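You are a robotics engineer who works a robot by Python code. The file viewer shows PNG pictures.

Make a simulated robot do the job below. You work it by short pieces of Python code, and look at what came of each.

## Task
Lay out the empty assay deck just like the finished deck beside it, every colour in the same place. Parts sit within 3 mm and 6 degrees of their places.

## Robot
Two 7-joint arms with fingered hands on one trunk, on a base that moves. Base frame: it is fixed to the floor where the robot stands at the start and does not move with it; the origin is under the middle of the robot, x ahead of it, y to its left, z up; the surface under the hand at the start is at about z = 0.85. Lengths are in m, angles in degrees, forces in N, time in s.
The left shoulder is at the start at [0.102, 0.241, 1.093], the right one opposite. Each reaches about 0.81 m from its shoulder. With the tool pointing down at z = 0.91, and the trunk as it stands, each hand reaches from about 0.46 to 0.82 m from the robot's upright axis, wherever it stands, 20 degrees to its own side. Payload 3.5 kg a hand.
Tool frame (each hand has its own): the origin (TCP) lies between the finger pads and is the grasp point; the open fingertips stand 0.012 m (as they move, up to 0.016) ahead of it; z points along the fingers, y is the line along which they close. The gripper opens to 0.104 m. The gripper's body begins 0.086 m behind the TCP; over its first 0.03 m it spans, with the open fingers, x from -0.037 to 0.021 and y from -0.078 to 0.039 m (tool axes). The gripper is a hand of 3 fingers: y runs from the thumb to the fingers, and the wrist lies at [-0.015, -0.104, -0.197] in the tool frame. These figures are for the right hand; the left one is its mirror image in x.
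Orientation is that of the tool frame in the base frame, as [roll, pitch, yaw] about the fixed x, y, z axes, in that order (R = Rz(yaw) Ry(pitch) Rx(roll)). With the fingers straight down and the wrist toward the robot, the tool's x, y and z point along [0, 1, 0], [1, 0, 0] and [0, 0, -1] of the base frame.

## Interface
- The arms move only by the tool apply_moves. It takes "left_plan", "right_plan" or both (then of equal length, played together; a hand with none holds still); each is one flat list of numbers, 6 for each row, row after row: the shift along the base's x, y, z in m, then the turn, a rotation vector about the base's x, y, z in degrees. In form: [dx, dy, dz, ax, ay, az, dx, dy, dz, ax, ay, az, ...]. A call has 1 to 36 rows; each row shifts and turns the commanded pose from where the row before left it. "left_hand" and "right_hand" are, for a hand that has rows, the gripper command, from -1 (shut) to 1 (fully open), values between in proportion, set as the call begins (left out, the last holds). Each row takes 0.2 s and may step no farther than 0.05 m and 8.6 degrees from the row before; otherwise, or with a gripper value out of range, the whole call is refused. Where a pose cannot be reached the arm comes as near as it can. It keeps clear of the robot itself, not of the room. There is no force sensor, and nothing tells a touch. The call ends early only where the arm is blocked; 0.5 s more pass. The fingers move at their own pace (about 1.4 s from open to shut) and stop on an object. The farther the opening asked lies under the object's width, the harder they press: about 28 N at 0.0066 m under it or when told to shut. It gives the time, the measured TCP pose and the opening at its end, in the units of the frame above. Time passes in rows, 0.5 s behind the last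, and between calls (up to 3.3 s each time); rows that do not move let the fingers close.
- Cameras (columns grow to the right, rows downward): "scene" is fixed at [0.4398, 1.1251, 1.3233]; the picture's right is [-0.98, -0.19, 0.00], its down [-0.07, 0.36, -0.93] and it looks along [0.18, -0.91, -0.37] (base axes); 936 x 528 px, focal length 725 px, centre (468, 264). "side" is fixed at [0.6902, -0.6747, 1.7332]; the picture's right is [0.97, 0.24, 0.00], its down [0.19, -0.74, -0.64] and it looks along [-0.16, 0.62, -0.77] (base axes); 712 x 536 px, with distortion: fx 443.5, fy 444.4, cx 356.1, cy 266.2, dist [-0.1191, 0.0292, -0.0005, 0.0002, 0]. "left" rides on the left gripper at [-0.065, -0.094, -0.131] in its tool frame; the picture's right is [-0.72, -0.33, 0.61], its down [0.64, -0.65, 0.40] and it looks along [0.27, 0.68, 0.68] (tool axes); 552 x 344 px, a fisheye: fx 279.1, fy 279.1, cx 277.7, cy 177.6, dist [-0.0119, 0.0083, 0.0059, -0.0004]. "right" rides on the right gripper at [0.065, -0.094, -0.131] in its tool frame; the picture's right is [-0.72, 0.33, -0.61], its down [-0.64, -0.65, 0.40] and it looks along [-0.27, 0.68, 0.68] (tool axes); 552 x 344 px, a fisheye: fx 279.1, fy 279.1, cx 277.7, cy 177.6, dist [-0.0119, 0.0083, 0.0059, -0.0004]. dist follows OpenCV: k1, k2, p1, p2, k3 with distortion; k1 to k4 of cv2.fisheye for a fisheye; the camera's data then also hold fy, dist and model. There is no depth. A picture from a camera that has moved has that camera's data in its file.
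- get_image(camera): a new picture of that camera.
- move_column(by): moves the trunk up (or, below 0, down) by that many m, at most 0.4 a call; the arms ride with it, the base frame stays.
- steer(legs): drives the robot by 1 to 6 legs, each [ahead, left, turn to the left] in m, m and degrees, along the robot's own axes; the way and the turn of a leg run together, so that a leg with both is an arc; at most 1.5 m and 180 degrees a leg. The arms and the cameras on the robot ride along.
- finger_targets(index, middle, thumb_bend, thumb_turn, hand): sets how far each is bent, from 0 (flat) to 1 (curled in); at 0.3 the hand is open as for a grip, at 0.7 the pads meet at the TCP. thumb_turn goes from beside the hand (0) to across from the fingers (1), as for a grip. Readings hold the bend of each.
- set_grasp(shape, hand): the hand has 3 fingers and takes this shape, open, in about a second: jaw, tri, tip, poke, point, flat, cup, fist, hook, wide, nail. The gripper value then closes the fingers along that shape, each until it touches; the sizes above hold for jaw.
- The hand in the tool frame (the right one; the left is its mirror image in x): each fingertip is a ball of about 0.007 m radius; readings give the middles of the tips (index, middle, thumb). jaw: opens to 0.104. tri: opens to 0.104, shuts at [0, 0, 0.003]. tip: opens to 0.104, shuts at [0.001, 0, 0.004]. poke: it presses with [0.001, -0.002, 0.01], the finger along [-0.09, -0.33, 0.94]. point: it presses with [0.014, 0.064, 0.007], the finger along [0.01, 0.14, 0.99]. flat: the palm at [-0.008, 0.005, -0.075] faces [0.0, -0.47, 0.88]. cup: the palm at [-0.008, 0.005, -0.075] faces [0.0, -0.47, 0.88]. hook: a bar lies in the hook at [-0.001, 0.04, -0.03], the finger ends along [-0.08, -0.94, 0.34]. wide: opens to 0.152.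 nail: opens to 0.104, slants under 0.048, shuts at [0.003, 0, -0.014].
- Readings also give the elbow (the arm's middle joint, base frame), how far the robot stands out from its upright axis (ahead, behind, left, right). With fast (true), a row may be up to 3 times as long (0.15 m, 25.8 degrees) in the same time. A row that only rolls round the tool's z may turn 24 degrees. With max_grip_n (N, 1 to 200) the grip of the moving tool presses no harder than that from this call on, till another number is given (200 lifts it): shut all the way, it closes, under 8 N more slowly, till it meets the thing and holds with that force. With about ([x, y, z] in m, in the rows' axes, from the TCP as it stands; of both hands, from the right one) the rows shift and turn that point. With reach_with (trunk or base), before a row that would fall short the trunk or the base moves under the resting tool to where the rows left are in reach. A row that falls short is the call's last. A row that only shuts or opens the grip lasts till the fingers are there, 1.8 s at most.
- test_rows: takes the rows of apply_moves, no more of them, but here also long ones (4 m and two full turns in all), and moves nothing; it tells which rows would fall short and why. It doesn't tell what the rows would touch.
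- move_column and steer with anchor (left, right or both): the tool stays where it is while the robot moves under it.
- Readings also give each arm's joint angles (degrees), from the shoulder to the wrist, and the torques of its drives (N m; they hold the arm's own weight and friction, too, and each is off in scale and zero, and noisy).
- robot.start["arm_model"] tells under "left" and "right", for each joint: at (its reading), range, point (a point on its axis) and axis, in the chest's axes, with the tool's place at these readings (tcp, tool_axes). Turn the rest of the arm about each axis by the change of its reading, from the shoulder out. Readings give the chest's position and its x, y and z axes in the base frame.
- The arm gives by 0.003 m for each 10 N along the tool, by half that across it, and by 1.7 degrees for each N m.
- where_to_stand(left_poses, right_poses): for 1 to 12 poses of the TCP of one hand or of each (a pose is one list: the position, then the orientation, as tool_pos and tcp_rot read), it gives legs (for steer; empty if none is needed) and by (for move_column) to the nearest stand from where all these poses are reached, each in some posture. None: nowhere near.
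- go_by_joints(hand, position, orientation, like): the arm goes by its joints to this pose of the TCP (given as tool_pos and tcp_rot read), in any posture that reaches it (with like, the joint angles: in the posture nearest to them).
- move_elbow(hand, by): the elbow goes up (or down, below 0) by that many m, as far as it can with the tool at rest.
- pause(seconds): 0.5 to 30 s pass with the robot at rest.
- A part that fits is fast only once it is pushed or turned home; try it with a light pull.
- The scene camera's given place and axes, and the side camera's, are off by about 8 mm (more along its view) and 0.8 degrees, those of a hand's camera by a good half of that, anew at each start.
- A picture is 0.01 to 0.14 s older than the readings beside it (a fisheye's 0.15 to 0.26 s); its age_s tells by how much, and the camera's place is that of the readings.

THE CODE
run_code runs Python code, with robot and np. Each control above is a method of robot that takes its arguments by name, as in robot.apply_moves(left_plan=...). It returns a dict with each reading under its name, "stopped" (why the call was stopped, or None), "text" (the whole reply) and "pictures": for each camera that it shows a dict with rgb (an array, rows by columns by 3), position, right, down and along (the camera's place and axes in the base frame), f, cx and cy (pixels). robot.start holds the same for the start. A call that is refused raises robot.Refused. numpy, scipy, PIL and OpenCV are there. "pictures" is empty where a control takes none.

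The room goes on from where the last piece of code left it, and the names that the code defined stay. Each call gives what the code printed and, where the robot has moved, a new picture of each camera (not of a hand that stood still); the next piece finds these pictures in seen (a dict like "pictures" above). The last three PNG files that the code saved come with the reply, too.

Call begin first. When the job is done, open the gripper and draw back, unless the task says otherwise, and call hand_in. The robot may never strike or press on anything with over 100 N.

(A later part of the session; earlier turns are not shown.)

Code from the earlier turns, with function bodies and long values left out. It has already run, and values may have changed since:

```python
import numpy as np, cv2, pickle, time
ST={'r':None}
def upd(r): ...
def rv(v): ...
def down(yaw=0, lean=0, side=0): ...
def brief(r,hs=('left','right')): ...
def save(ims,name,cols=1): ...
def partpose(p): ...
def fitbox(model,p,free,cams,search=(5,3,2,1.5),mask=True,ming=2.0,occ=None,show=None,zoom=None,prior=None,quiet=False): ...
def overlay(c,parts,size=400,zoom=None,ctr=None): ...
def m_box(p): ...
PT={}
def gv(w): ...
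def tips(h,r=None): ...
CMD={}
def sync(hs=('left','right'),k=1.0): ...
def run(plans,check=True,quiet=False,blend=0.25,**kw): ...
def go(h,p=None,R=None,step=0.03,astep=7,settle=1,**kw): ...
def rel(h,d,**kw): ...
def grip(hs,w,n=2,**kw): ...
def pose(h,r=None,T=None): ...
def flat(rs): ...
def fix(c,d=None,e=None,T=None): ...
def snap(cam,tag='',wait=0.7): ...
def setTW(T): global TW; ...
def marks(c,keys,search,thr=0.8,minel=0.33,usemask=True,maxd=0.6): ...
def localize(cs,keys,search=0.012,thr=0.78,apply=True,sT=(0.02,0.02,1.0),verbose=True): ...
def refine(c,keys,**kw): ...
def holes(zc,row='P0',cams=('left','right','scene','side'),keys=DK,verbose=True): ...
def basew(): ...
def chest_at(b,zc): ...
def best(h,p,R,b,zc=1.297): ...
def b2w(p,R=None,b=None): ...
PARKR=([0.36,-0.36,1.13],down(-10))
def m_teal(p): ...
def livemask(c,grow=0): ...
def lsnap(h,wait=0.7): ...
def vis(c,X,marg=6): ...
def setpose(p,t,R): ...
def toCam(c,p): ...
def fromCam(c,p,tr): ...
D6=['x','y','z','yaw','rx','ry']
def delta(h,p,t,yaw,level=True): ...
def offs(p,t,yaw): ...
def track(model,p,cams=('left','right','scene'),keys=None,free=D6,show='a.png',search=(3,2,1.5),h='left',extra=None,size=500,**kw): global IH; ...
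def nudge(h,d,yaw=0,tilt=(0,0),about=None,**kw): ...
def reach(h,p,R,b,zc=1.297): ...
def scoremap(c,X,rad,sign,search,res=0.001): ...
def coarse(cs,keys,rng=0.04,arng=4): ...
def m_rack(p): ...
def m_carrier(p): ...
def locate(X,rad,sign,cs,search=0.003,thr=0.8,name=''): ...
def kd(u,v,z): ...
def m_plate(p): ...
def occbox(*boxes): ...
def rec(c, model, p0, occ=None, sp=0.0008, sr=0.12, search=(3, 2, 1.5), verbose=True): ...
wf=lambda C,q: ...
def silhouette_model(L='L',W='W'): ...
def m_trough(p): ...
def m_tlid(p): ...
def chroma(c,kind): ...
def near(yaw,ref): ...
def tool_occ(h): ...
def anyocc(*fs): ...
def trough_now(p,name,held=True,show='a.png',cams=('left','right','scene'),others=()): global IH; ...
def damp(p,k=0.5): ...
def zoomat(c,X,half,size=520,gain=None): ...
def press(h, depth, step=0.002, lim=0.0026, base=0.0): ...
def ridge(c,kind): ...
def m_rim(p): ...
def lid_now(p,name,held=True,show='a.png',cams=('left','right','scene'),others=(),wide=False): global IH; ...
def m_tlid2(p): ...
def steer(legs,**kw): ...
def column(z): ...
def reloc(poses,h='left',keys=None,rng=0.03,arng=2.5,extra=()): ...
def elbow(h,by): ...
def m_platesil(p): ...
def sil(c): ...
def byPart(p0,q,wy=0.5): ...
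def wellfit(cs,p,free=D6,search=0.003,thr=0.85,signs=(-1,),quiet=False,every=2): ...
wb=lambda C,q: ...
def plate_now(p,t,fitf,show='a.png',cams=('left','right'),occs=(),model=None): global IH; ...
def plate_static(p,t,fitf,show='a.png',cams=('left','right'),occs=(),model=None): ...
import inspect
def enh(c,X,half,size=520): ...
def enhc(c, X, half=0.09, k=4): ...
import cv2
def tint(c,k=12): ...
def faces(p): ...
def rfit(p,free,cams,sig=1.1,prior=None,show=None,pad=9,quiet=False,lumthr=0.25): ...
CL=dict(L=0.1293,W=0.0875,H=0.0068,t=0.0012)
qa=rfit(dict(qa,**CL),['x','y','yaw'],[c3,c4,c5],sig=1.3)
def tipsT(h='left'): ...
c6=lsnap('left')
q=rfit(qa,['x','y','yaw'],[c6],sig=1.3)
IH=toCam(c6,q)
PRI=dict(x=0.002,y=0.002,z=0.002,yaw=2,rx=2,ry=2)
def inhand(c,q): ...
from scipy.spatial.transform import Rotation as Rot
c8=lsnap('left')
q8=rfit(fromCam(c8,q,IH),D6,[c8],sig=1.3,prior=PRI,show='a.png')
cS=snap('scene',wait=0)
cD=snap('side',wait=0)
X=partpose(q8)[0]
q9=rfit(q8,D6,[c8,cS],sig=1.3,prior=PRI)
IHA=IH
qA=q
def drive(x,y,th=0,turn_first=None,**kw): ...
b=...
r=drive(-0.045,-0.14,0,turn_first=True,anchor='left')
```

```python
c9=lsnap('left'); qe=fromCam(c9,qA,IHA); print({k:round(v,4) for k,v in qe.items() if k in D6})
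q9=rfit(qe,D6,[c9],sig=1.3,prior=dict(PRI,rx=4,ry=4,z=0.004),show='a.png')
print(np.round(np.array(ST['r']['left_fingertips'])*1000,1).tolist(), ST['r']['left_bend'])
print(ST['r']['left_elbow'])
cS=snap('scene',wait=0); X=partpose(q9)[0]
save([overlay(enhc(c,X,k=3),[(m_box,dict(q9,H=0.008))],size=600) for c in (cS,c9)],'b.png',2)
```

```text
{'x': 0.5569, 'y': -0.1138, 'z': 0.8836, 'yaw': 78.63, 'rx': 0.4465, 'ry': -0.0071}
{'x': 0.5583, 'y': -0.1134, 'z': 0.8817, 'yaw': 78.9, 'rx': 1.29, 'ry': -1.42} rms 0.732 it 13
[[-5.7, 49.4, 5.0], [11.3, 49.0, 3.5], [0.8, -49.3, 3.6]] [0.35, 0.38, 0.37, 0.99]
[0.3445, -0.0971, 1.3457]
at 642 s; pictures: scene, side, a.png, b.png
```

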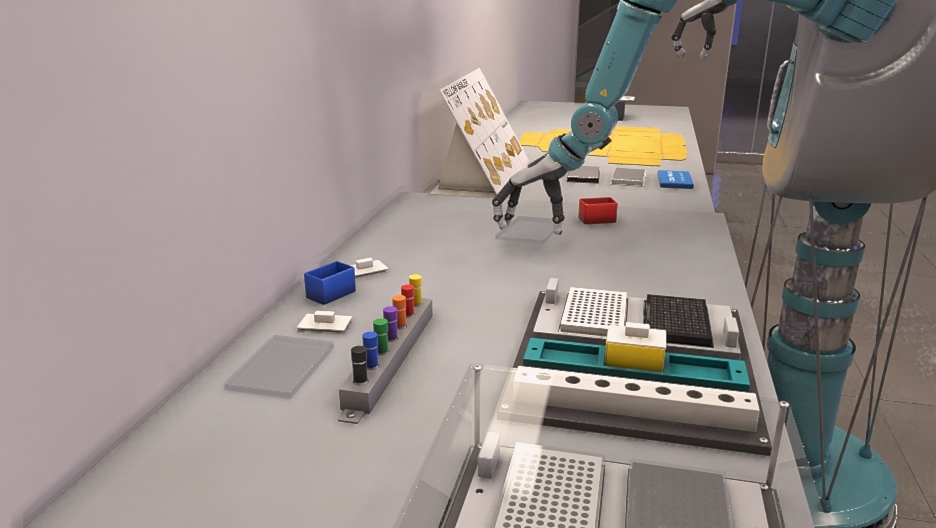

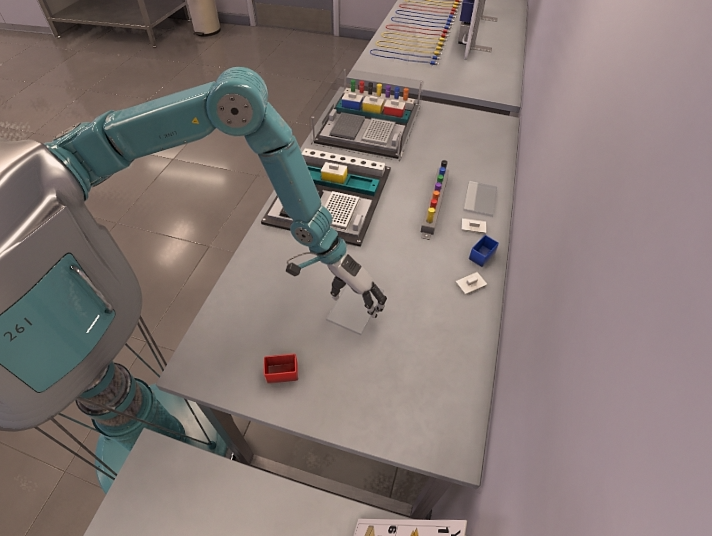

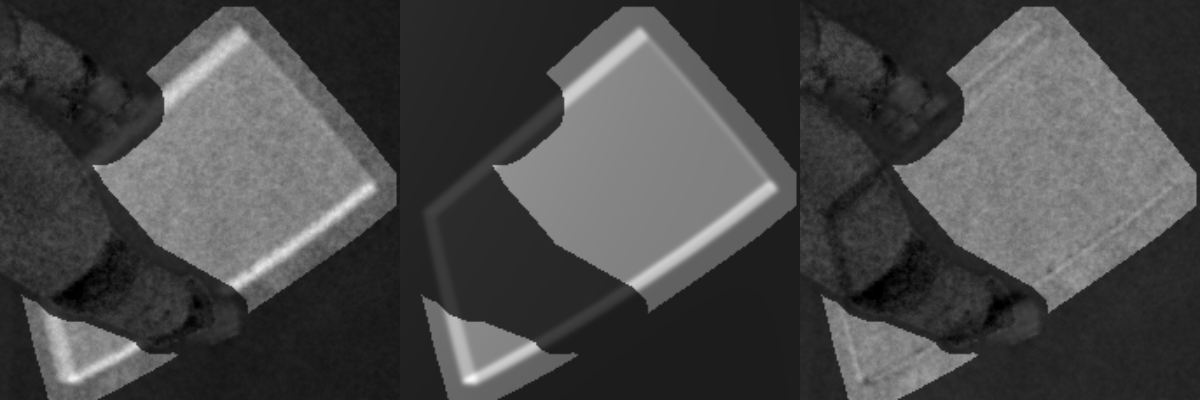

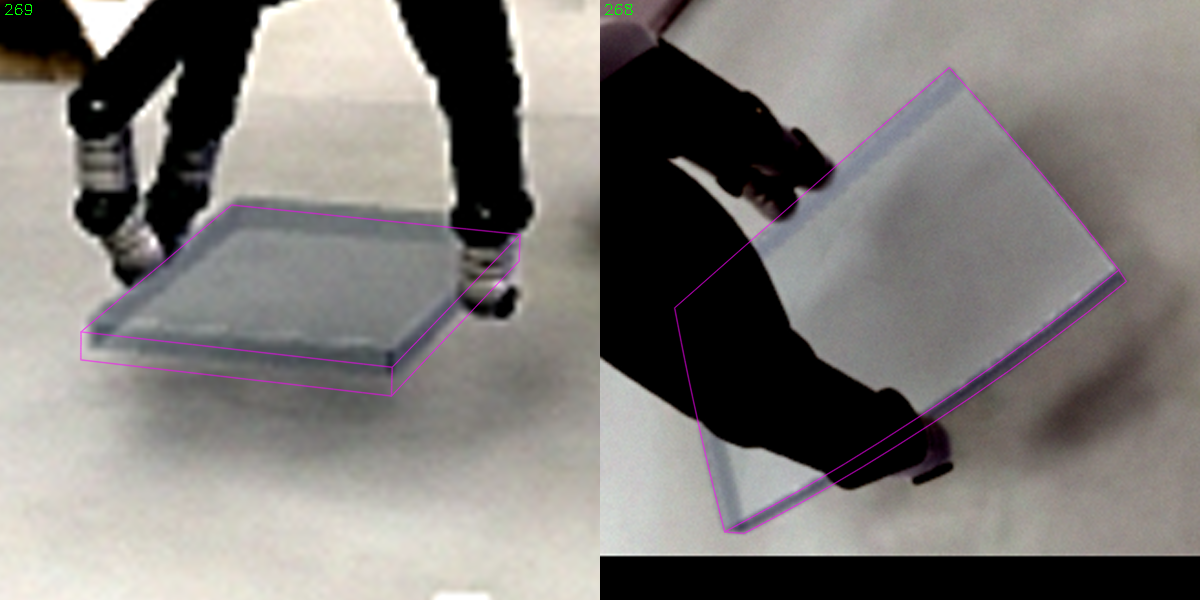

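```python
try:
    rel('left',[0,0,0.866-CMD['left'][0][2]],step=0.008)
    press('left',0.0045,step=0.0015,lim=0.0016)
    grip('left',0.10,n=4)
    rel('left',[0,0,0.04],step=0.01)
except Exception as e: print('ERR',e)
```

```text
l p [0.5579, -0.1562, 0.868] [179.6, -0.1, 75.4] w 0.088 err [ 1.2 -0.6  2. ] [0. 0. 0.] q [-66, 146, 0, 92, 152, 19, -4]
  pressed 1.5 of 4.5 mm, lag [np.float64(2.7)]
l p [0.5579, -0.156, 0.8678] [179.6, -0.2, 75.6] w 0.0973 err [ 0.9 -0.3  2.8] [ 0.1  -0.02  0.2 ] q [-66, 146, 0, 92, 152, 19, -4]
l p [0.5572, -0.1575, 0.9094] [179.6, -0.2, 75.6] w 0.0973 err [ 0.3 -1.8  4.4] [ 0.1  -0.02  0.2 ] q [-57, 147, -4, 97, 153, 17, -4]
at 647 s; pictures: scene, left, side
```

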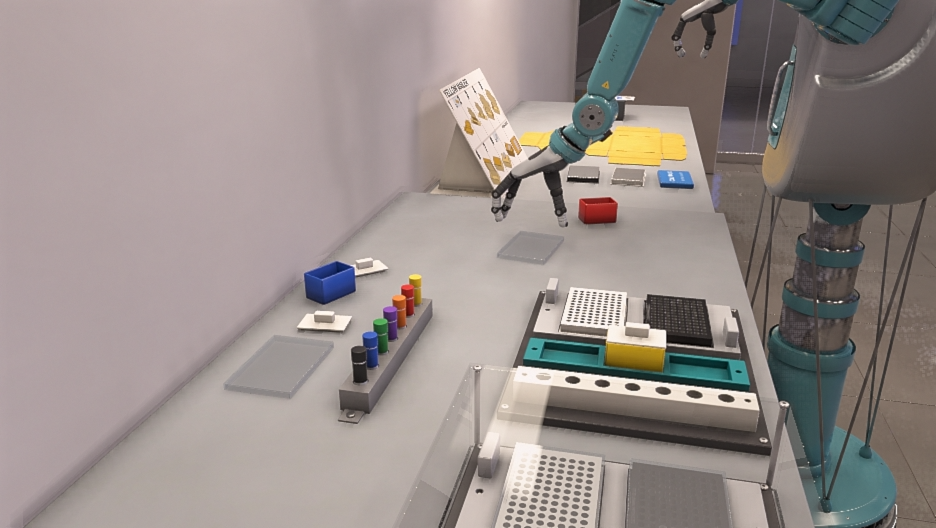

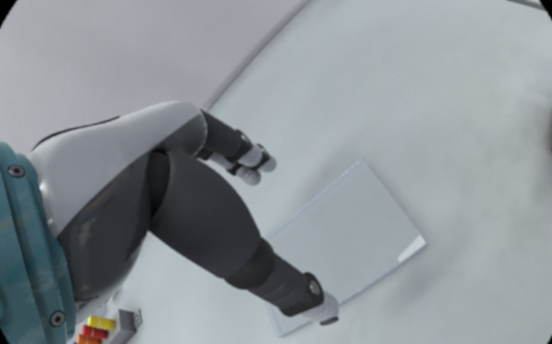

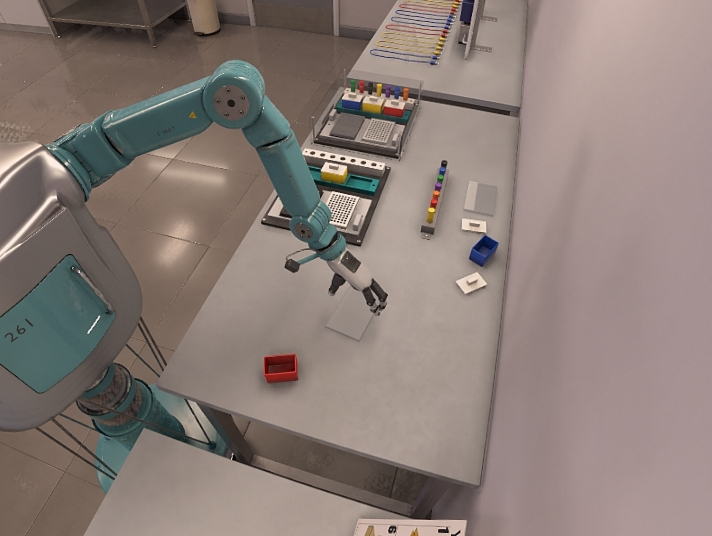

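```python
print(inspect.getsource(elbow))
go('left',[0.52,-0.16,1.0],down(-25))
elbow('left',-0.10); brief(ST['r']); print(ST['r']['left_elbow'])
```

```text
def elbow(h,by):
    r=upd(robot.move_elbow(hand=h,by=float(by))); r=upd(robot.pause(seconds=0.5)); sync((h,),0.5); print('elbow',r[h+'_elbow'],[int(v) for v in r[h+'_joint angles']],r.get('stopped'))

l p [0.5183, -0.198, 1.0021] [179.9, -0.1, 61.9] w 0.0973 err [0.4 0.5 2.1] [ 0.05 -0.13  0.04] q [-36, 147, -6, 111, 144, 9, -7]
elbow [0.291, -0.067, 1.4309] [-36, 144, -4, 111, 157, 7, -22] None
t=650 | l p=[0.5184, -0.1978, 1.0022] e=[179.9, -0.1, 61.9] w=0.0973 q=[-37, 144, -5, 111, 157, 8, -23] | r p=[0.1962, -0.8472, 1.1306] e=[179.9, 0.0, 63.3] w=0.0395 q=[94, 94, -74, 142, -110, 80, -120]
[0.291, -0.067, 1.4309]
at 649 s; pictures: scene, left, side
```

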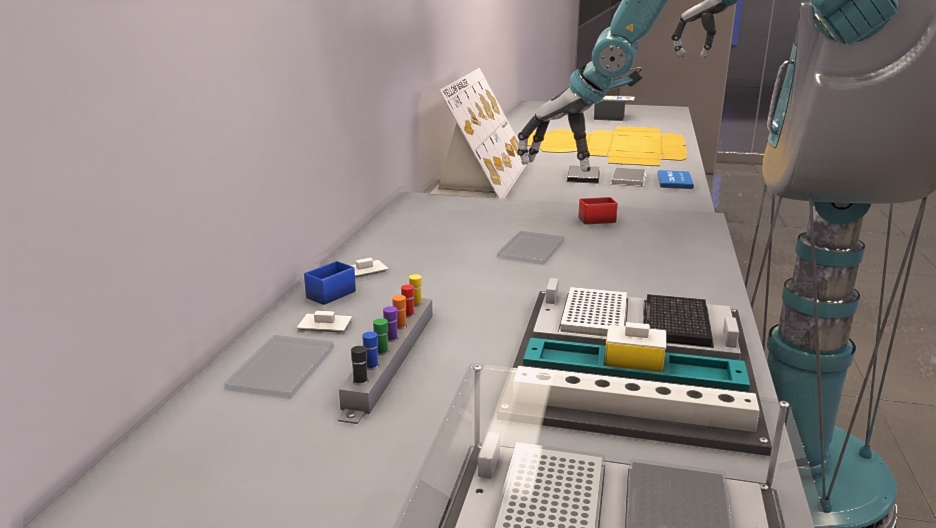

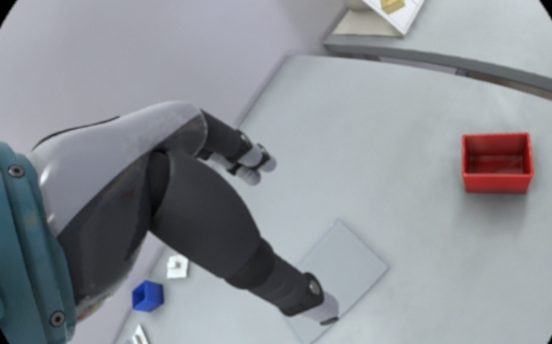

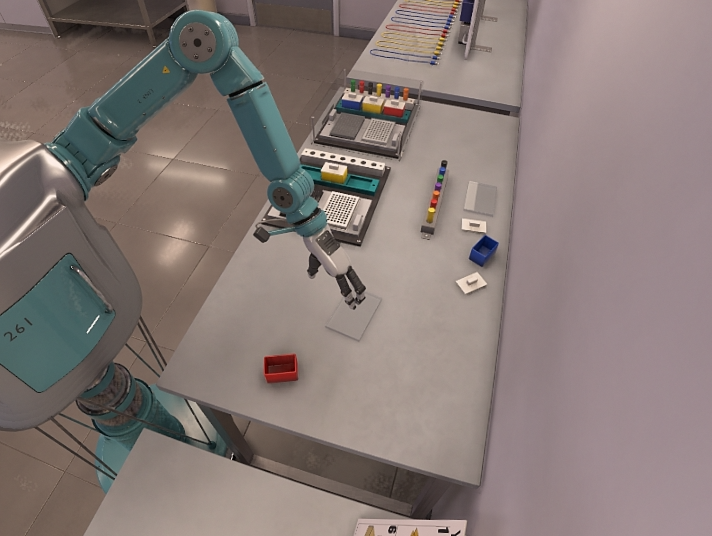

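```python
go('left',[0.50,-0.18,1.08],down(-25))
b=basew(); o=best('left',CMD['left'][0],CMD['left'][1],b,1.27); print(o)
like=[60,70,-60,110,60,-50,40]
r=upd(robot.go_by_joints(hand='left',position=list(ST['r']['left_tool_pos']),orientation=list(ST['r']['left_tcp_rot']),like=like)); print(r['stopped'])
upd(robot.pause(seconds=0.6)); sync(); brief(ST['r'])
```

```text
Traceback (most recent call last):
  File "code113", line 1, in <module>
    go('left',[0.50,-0.18,1.08],down(-25))
    ~~^^^^^^^^^^^^^^^^^^^^^^^^^^^^^^^^^^^^
  File "code25", line 37, in go
    def go(h,p=None,R=None,step=0.03,astep=7,settle=1,**kw): return run({h:path(h,[(p,R)],step,astep)+Z6*settle},**kw)
                                                                    ~~~^^^^^^^^^^^^^^^^^^^^^^^^^^^^^^^^^^^^^^^^^^^^^^^
  File "code25", line 18, in run
    if bad: raise Short(str(bad))
            ^^^^^^^^^^^^^^^^^^^^^
Short: [('left hand would fall short', 'row 3 (row 3: joint 2, 5 at its end (1 is at the shoulder); short by 0.029 m and 1.0 degrees; another posture of the arm reaches the last pose; with reach_with the robot looks for a place from which the rows are in reach)')]
at 649 s; pictures: scene, side
```

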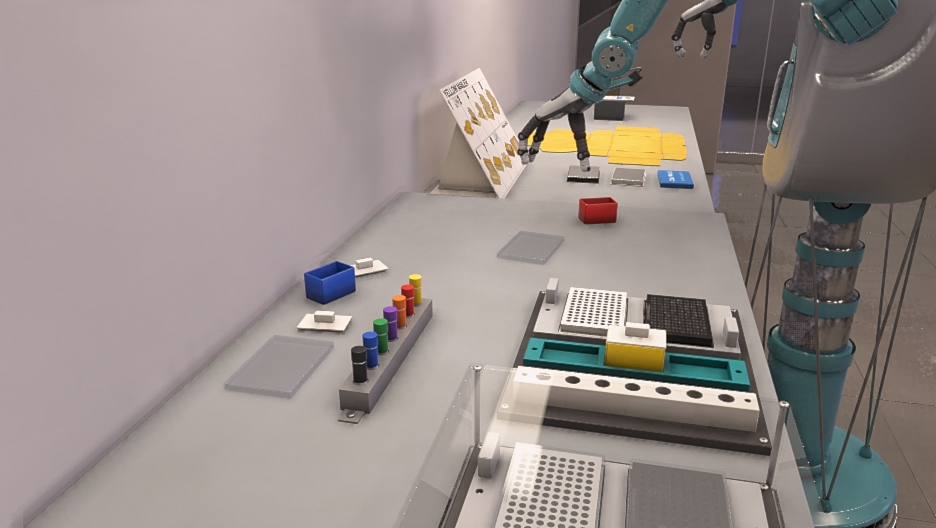

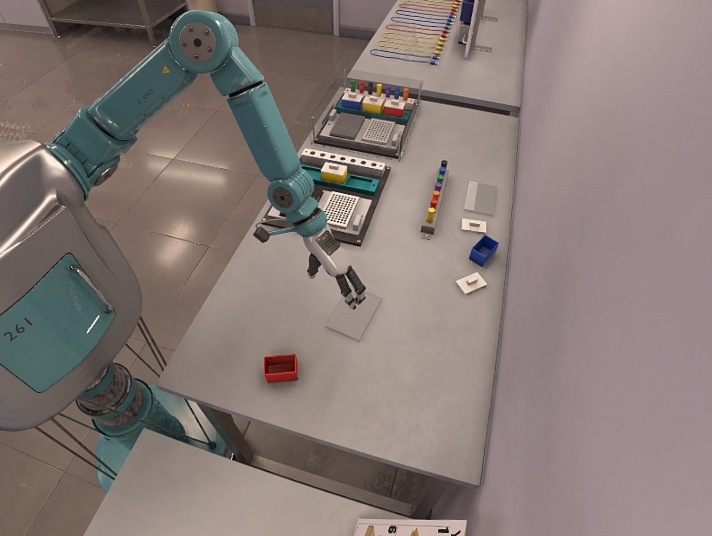

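```python
b=basew(); print(best('left',[0.50,-0.18,1.05],down(-25),b,1.27))
like=[60,70,-60,110,60,-50,40]
pos=np.array(ST['r']['left_tool_pos'])+[-0.02,-0.02,0.05]
r=upd(robot.go_by_joints(hand='left',position=pos.tolist(),orientation=list(ST['r']['left_tcp_rot']),like=like)); print(r['stopped'])
upd(robot.pause(seconds=0.6)); sync(); brief(ST['r'])
```

```text
[(26, [70, 77, -66, 118, 66, -60, 33]), (26, [65, 76, -60, 118, 65, -62, 33]), (26, [38, 66, -26, 118, 61, -74, 26])]
None
t=654 | l p=[0.499, -0.2184, 1.0523] e=[179.9, -0.1, 61.9] w=0.0973 q=[60, 75, -55, 118, 64, -63, 32] | r p=[0.1961, -0.8472, 1.1306] e=[179.8, 0.0, 63.3] w=0.0395 q=[94, 94, -74, 142, -110, 80, -120]
at 654 s; pictures: scene, left, side
```

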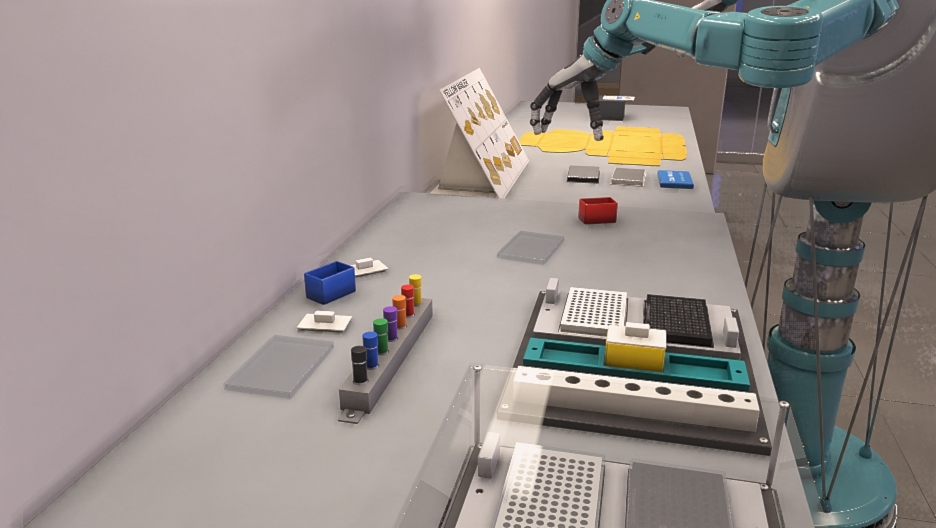

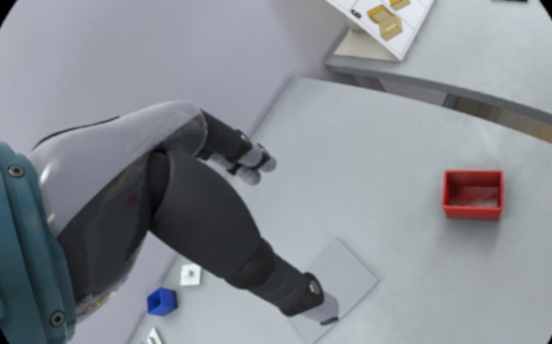

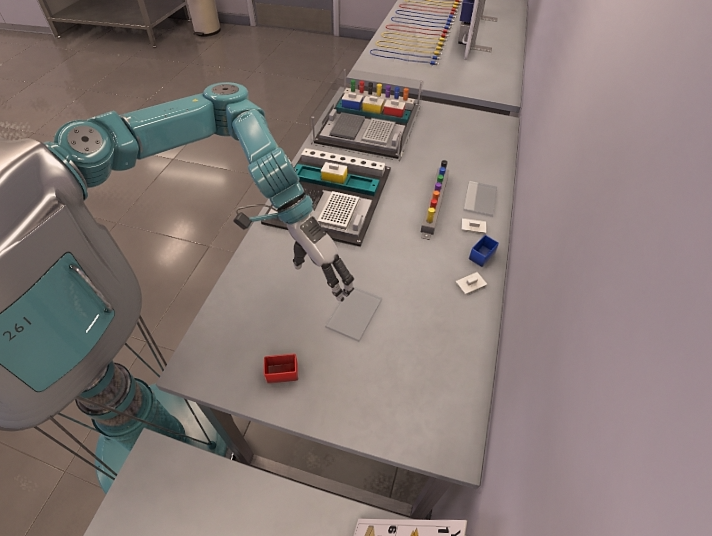

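```python
drive(-0.045,-0.14,0,turn_first=True); column(1.297); brief(ST['r'])
go('right',[0.36,-0.25,1.10],down(20)); go('right',[0.40,0.0,1.03],down(35))
cs=reloc([([0.42,0.36,1.02],down(-40)),([0.40,0.30,1.0],down(-10))],extra=('right',))
```

```text
base [-0.046 -0.136 -0.137]
chest [-0.0224, -0.1471, 1.2981]
t=659 | l p=[0.4424, 0.164, 1.0525] e=[180.0, -0.1, 75.7] w=0.0973 q=[57, 74, -57, 116, 61, -60, 32] | r p=[0.2975, -0.5189, 1.1297] e=[179.7, 0.0, 76.9] w=0.0395 q=[92, 93, -80, 142, -116, 76, -118]
r p [0.3544, -0.2771, 1.0987] [-179.9, 0.1, 107.1] w 0.0395 err [ 0.4 -0.1 -1.3] [-0.13  0.06 -0.14] q [87, 46, -83, 134, -126, 81, -111]
r p [0.4068, -0.0303, 1.0316] [-179.7, 0.0, 122.2] w 0.0395 err [ 0.8 -1.   1.6] [-0.17  0.25 -0.04] q [82, 0, -91, 89, -133, 69, -120]
coarse: score 12.7 of 23, turn -0.50 shift 0.001 0.006
TW [-0.0053  0.0002  3.2587]
  270 TDn:0.2 TDf:0.3 H1:0.0 H2:0.3 H3:0.1 H4:0.2 e [0.3 0.  0.1] [ 0.   -0.11  0.02]
  271 TDf:0.0 H3:0.1 e [-0.2  0.1 -0. ] [0.02 0.03 0.02]
  272 S1:0.3 S4:0.1 TDn:0.3 TDf:0.1 H5:0.1 H6:0.2 Hf:0.1 e [-0.1 -0.1  0.4] [ 0.01  0.02 -0.  ]
base [-0.043 -0.145  0.359]
at 669 s; pictures: scene, right, left, side
```

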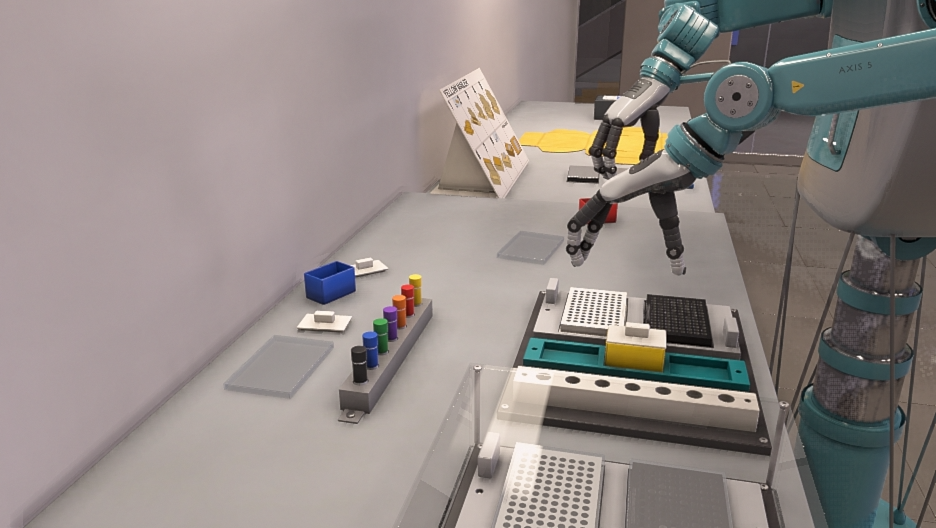

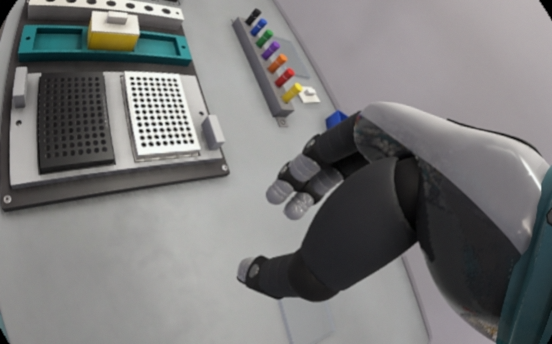

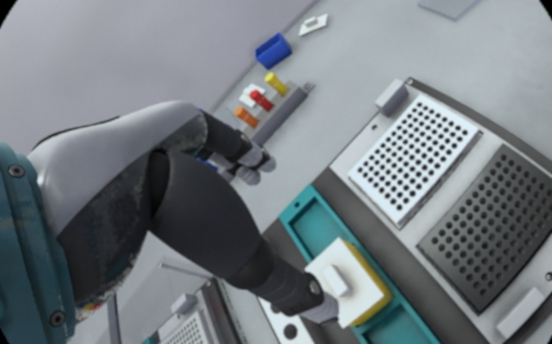

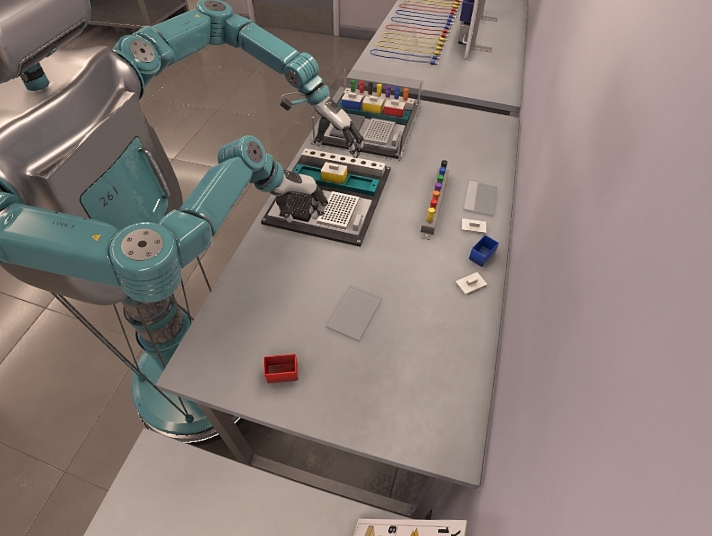

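```python
b=basew()
for n,P_,R_ in [('black',[0.3234,0.1837,0.888],down(-2.3)),('blackhi',[0.3234,0.1837,0.92],down(-2.3)),('white',[0.4338,0.1805,0.888],down(-2.3)),('lidA',[0.558,-0.114,0.861],down(-11)),('redpick',[0.4416,-0.3028,0.881],down(-69.5)),('redplace',[0.4603,0.309,0.90],down(-92.4)),('blueplace',[0.3066,0.3155,0.90],down(-92.4))]:
    for bb in (b,(-0.07,-0.14,0),(-0.07,-0.07,0)): print(n,np.round(bb,2),reach('left',P_,R_,bb),best('left',P_,R_,bb)[:1])
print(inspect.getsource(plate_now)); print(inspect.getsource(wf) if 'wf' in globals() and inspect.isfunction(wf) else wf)
```

```text
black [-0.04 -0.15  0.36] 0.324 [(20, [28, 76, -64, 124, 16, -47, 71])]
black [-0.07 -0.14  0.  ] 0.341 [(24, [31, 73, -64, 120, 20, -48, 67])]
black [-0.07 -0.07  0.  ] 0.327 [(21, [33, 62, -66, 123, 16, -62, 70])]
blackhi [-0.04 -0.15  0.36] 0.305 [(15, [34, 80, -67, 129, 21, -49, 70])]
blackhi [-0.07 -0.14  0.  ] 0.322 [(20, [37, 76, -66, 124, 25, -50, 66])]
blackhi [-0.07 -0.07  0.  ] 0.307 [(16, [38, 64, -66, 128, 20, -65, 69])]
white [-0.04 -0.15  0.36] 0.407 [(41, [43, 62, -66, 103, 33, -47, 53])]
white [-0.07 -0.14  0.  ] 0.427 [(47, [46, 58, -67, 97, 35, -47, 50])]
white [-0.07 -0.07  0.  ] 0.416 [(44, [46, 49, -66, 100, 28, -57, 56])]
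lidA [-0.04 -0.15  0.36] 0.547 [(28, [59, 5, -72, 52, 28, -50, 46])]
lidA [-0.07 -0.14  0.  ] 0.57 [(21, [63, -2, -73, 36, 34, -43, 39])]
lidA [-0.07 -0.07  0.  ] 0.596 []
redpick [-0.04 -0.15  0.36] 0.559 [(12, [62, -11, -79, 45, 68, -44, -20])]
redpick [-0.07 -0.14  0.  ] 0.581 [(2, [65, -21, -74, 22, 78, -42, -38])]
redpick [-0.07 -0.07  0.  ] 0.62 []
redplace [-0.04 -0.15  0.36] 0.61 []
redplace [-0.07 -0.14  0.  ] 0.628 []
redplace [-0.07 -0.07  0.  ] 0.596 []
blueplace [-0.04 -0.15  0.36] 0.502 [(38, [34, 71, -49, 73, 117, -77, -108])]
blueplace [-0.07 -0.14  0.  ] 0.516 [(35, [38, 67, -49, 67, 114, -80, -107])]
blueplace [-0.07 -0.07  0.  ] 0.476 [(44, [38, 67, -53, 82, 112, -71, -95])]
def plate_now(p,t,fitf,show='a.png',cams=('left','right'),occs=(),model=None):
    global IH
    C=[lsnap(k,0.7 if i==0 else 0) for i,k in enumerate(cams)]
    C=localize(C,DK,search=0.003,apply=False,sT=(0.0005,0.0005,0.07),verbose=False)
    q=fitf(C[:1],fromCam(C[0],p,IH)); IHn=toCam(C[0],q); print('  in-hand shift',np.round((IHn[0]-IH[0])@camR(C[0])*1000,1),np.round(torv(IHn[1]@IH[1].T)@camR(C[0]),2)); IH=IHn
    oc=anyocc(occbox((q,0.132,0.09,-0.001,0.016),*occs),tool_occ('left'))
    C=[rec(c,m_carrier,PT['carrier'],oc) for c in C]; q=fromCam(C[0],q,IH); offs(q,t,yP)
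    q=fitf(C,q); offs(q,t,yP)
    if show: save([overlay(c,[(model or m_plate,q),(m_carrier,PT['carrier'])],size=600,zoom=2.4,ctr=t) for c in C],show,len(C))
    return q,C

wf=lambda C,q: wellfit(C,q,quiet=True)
at 669 s; pictures: none, as the robot has not moved
```

```python
go('right',[0.42,-0.28,1.0],down(25))
go('left',[0.53,-0.04,0.94],down(-15))
c1=lsnap('left'); cR=lsnap('right',0)
q0=dict(qa,x=0.558,y=-0.114,yaw=78.9)
qa=fitbox(m_box,dict(q0,H=0.008),['x','y','yaw'],[c1],search=(8,5,3),ming=0.8); qa=dict(qa,**CL)
qa=rfit(qa,['x','y','yaw'],[c1],sig=1.3); qr=rfit(qa,['x','y','yaw'],[cR],sig=1.3); rfit(qa,['x','y','yaw'],[c1,cR],sig=1.3,show='a.png')
```

```text
r p [0.409, -0.3021, 0.9997] [179.9, 0.3, 112.0] w 0.0395 err [ 0.2  1.8 -0.3] [-0.23 -0.22  0.26] q [79, 48, -92, 118, -136, 60, -123]
l p [0.5331, -0.0692, 0.9402] [180.0, -0.5, 71.9] w 0.0973 err [0.8 1.4 0.2] [ 0.48 -0.13  0.16] q [59, 26, -67, 84, 35, -63, 41]
{'x': 0.5571, 'y': -0.1161, 'z': 0.85, 'yaw': 78.66, 'L': 0.1293, 'W': 0.0875, 'H': 0.008, '_n': 153, '_med': 0.4362, '_rms': 0.753, 't': 0.0012}
{'x': 0.5563, 'y': -0.12, 'yaw': 78.75} rms 0.622 it 13
{'x': 0.555, 'y': -0.1204, 'yaw': 78.91} rms 0.716 it 13
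{'x': 0.5561, 'y': -0.1202, 'yaw': 78.7} rms 0.671 it 13
at 675 s; pictures: scene, right, left, side, a.png
```

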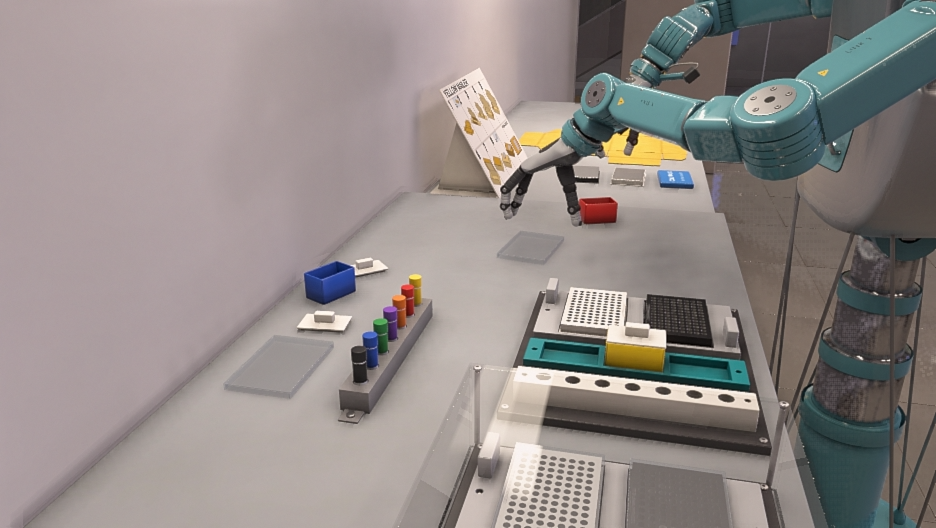

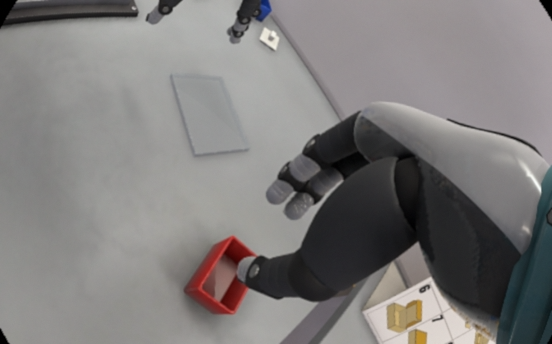

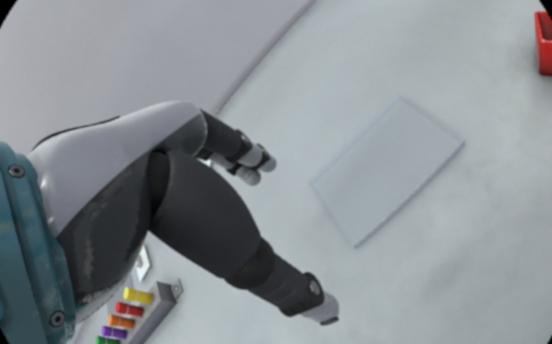

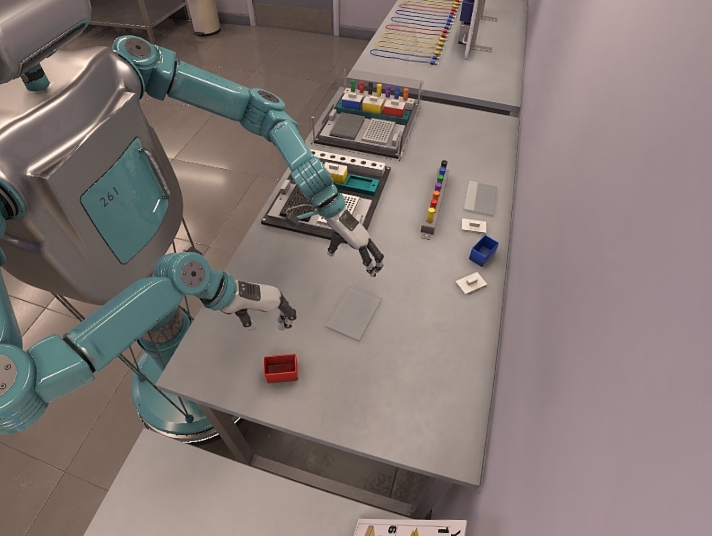

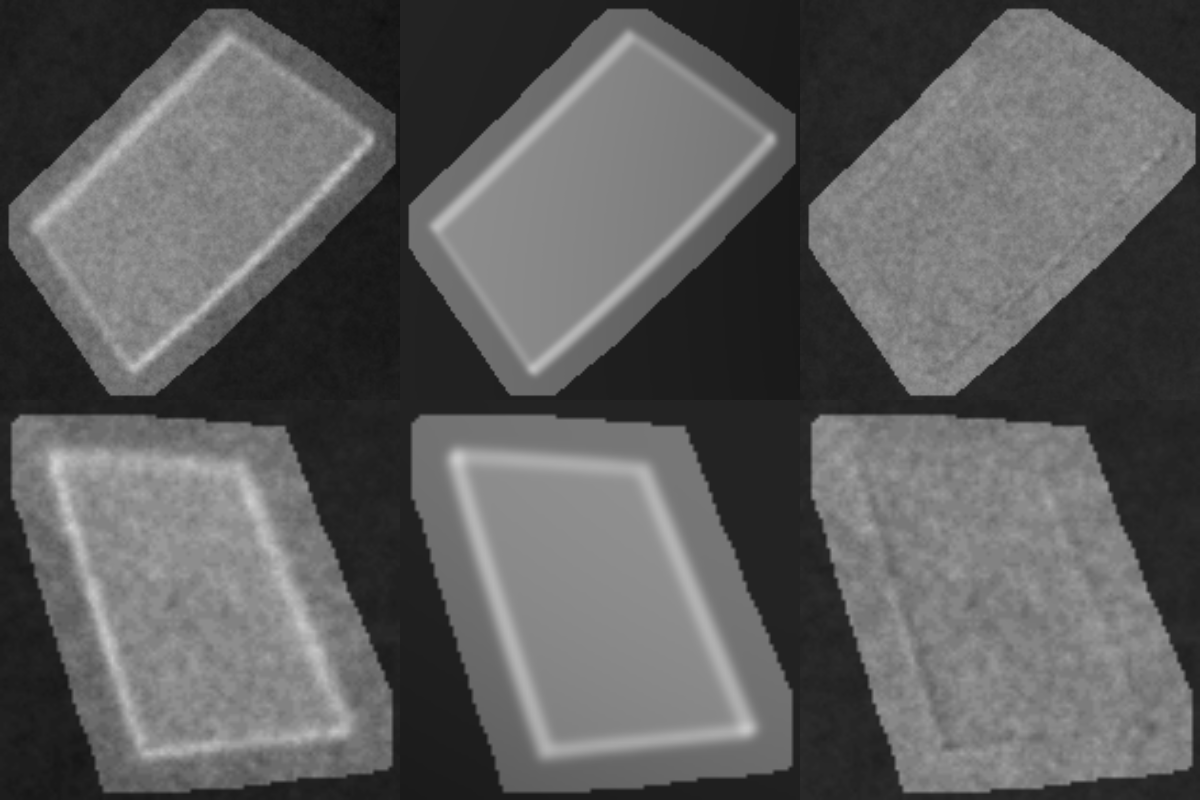

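```python
def tipz(h='left'): return np.round((tips(h)[:,2]-0.85)*1000,1)
def pick_clear(qa,lean=0.7):
    Rg=down(qa['yaw']-90,lean); pg=np.array([qa['x'],qa['y'],0.0])-0.0015*Rg[:,0]
    go('left',[pg[0],pg[1],0.90],Rg,left_hand=gv(0.098)); go('left',[pg[0],pg[1],0.872],Rg,step=0.01)
    c=lsnap('left'); q=rfit(qa,['x','y','yaw'],[c],sig=1.3); t,R=partpose(q); T=(tips('left')-t)@R
    print('tips in lid frame',np.round(T*1000,1).tolist()); return q,T
qa=dict(qa,x=0.5561,y=-0.1202,yaw=78.7)
q,T=pick_clear(qa)
```

```text
l p [0.5524, -0.1526, 0.8979] [179.3, 0.3, 75.3] w 0.0954 err [-1.   0.9 -2.1] [-0.29  0.06 -0.14] q [60, 8, -70, 62, 28, -57, 46]
l p [0.5538, -0.1534, 0.8728] [179.3, 0.3, 75.3] w 0.0954 err [0.5 0.2 0.8] [-0.29  0.06 -0.14] q [58, 6, -70, 56, 26, -52, 46]
{'x': 0.555, 'y': -0.1195, 'yaw': 78.51} rms 0.720 it 13
tips in lid frame [[-8.2, -57.6, 19.4], [9.0, -59.3, 19.3], [-1.7, 53.8, 20.0]]
at 678 s; pictures: scene, left, side
```

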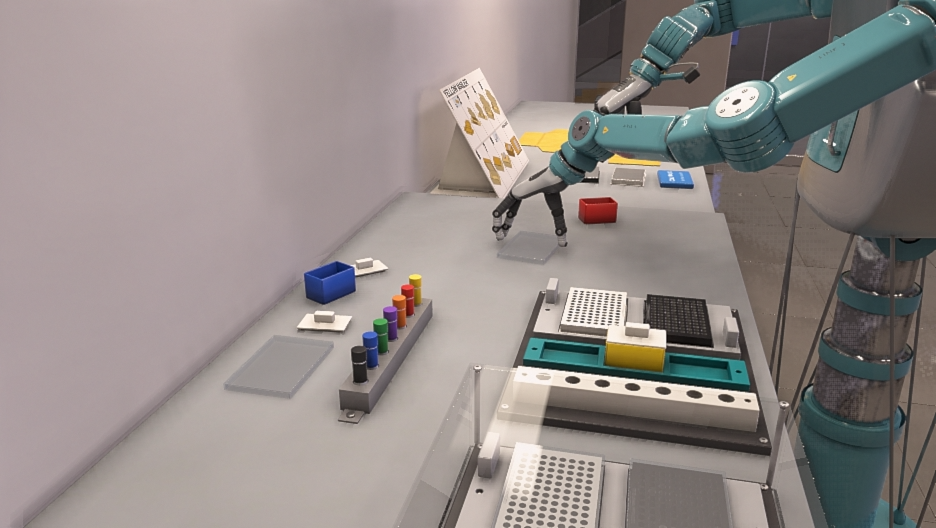

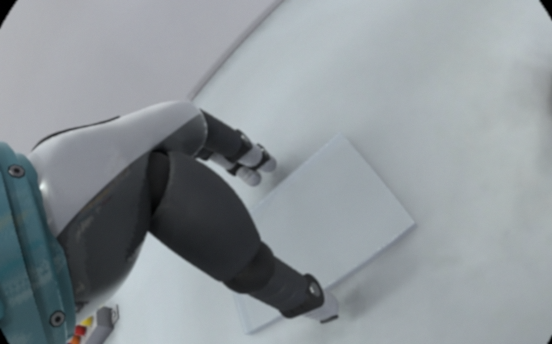

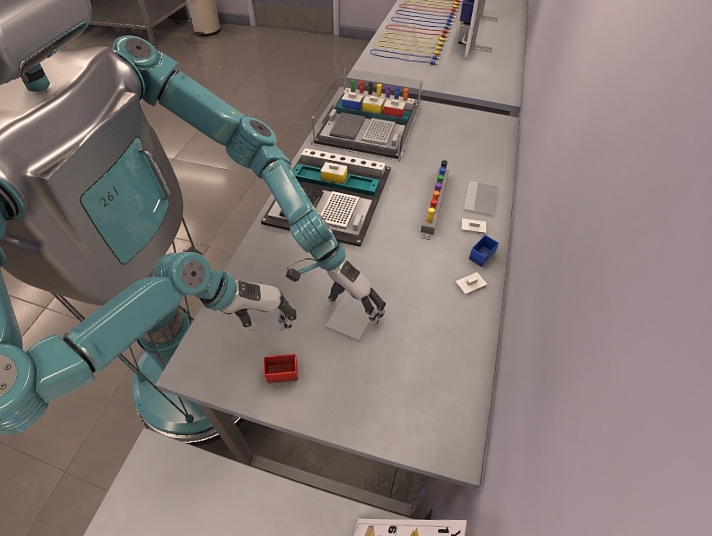

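```python
def close_clear(q,T,N=10):
    global IH
    t,R=partpose(q); mid=((T[0]+T[1])/2+T[2])/2; d=-R@np.array([mid[0]-0.0005,mid[1],0])*0.8
    nudge('left',[d[0],d[1],-0.009],step=0.004)
    for i in range(5):
        run({'left':[[0,0,-0.001,0,0,0]]},check=False,quiet=True,blend=0)
        e=(pose('left')[0]-CMD['left'][0])[2]; print(np.round(CMD['left'][0][2],4),'lag %.1f'%(e*1000),tipz())
        if CMD['left'][0][2]<0.8602 and (e>0.0008 or CMD['left'][0][2]<0.8592): break
    grip('left',None,n=5,max_grip_n=N); print(np.round(np.array(ST['r']['left_fingertips'])*1000,1).tolist(),tipz())
    c6=lsnap('left'); q=rfit(q,['x','y','yaw'],[c6],sig=1.3); IH=toCam(c6,q)
    nudge('left',[0,0,0.017],step=0.004); return q,c6
qA,c6=close_clear(q,T); IHA=IH
c7=lsnap('left'); cR=lsnap('right',0); qe=fromCam(c7,qA,IH); print({k:round(v,4) for k,v in qe.items() if k in D6})
q7=rfit(qe,D6,[c7],sig=1.3,prior=PRI); q8=rfit(qe,D6,[c7,cR],sig=1.3,prior=PRI,show='a.png')
```

```text
l p [0.5524, -0.1529, 0.8637] [179.3, 0.4, 75.3] w 0.0954 err [ 0.6 -0.7  0.5] [-0.32  0.06 -0.11] q [57, 6, -70, 55, 26, -51, 46]
0.8622 lag 0.0 [8.8 8.7 9.6]
0.8612 lag -0.3 [7.6 7.9 8.2]
0.8602 lag 0.5 [7.4 7.7 8. ]
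0.8592 lag 1.2 [7.6 8.  7.2]
l p [0.5513, -0.1523, 0.8609] [178.9, 0.1, 75.2] w 0.0824 err [-0.6 -0.1  1.7] [-0.1  -0.39 -0.21] q [57, 5, -71, 54, 25, -51, 46]
[[-6.6, 48.6, 4.1], [11.1, 51.0, 3.9], [-0.3, -48.9, 3.2]] [7.7 8.  6.8]
{'x': 0.5545, 'y': -0.1204, 'yaw': 78.24} rms 0.673 it 13
l p [0.5514, -0.1526, 0.877] [179.3, 0.1, 75.3] w 0.0822 err [-0.4 -0.4  0.8] [-0.02  0.   -0.11] q [58, 6, -70, 58, 26, -54, 46]
{'x': 0.555, 'y': -0.1195, 'z': 0.8657, 'yaw': 78.3796, 'rx': -0.0291, 'ry': -0.016}
{'x': 0.5564, 'y': -0.1197, 'z': 0.8645, 'yaw': 79.04, 'rx': -2.17, 'ry': -1.35} rms 0.705 it 13
{'x': 0.5557, 'y': -0.1198, 'z': 0.8651, 'yaw': 78.42, 'rx': -1.03, 'ry': 0.23} rms 0.722 it 13
at 685 s; pictures: scene, left, side, a.png
```

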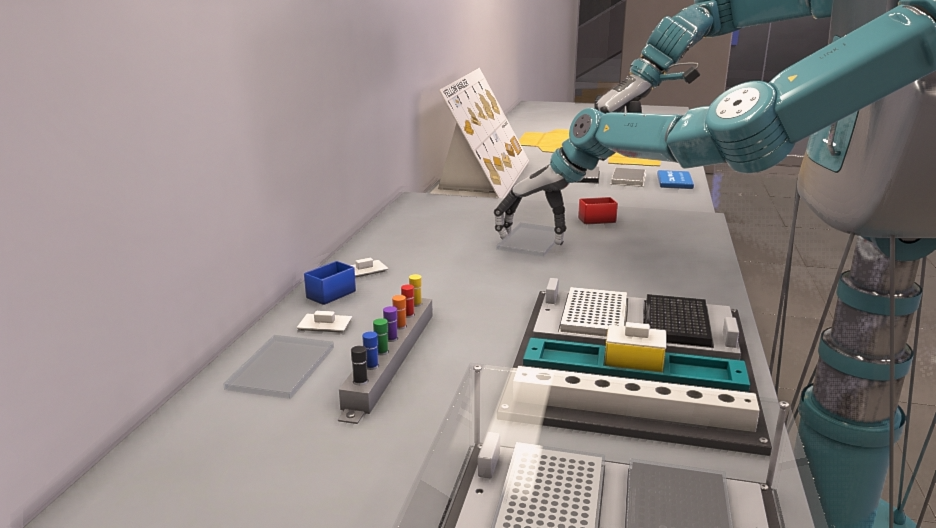

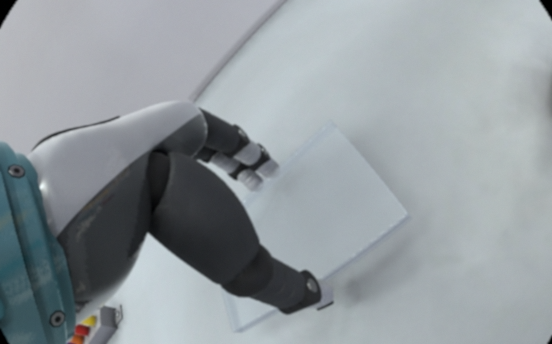

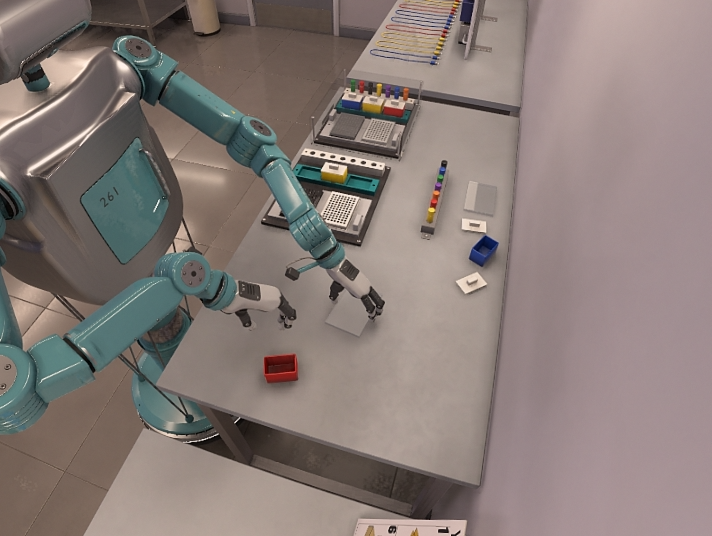

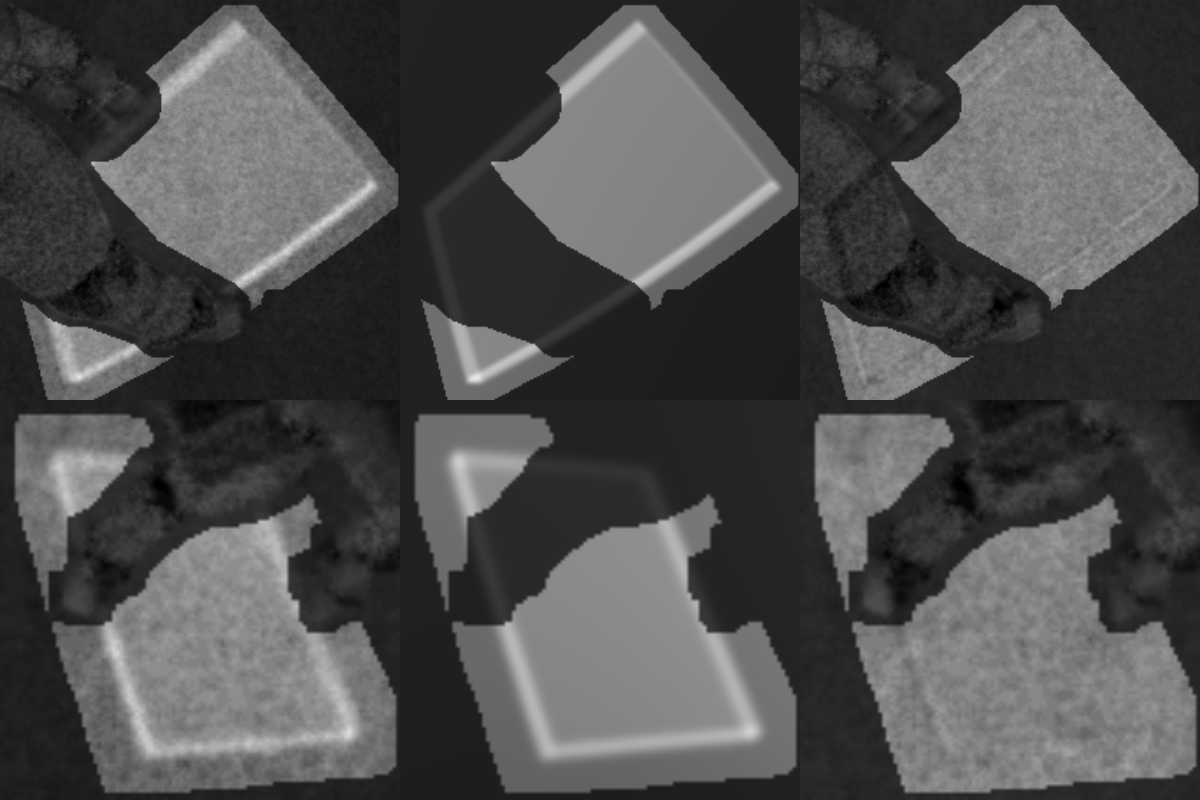

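```python
q=dict(q8,rx=q8['rx']*0.5,ry=q8['ry']*0.5); IH=toCam(c7,q)
yB=PT['black']['yaw']; tBk=np.array([PT['black']['x'],PT['black']['y'],0.8757])
pc,Rc=delta('left',q,np.array([0.44,-0.02,0.885]),yB); go('left',pc,Rc,step=0.012,astep=3)
go('right',[0.38,-0.22,0.97],down(25))
c7=lsnap('left'); cR=lsnap('right',0); cS=snap('scene',wait=0); qe=fromCam(c7,q,IH); print({k:round(v,4) for k,v in qe.items() if k in D6})
q7=rfit(qe,D6,[c7],sig=1.3,prior=PRI); qr=rfit(qe,D6,[cR],sig=1.3,prior=PRI); q8=rfit(qe,D6,[c7,cR],sig=1.3,prior=PRI,show='a.png')
X=partpose(q8)[0]
save([overlay(enhc(c,X,k=3),[(m_box,dict(q8,H=0.008))],size=520) for c in (c7,cR,cS)],'b.png',3)
```

```text
l p [0.4421, -0.0452, 0.8954] [179.6, -0.2, 84.5] w 0.0822 err [-0.2  1.  -0.7] [ 0.15 -0.22 -0.23] q [45, 33, -68, 104, 17, -74, 64]
r p [0.3732, -0.2421, 0.9704] [179.9, -0.2, 112.0] w 0.0395 err [ 1.  -0.3  0.4] [ 0.22 -0.01  0.26] q [73, 38, -94, 121, -146, 68, -112]
{'x': 0.4394, 'y': -0.0192, 'z': 0.8848, 'yaw': 87.5694, 'rx': -0.1903, 'ry': -0.0761}
{'x': 0.4404, 'y': -0.0192, 'z': 0.883, 'yaw': 87.58, 'rx': -1.73, 'ry': -0.01} rms 0.783 it 13
{'x': 0.4399, 'y': -0.0175, 'z': 0.8839, 'yaw': 87.26, 'rx': -0.69, 'ry': 0.65} rms 0.727 it 13
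{'x': 0.4386, 'y': -0.0191, 'z': 0.8859, 'yaw': 87.38, 'rx': -0.15, 'ry': 0.53} rms 0.784 it 13
at 690 s; pictures: scene, right, left, side, a.png, b.png
```

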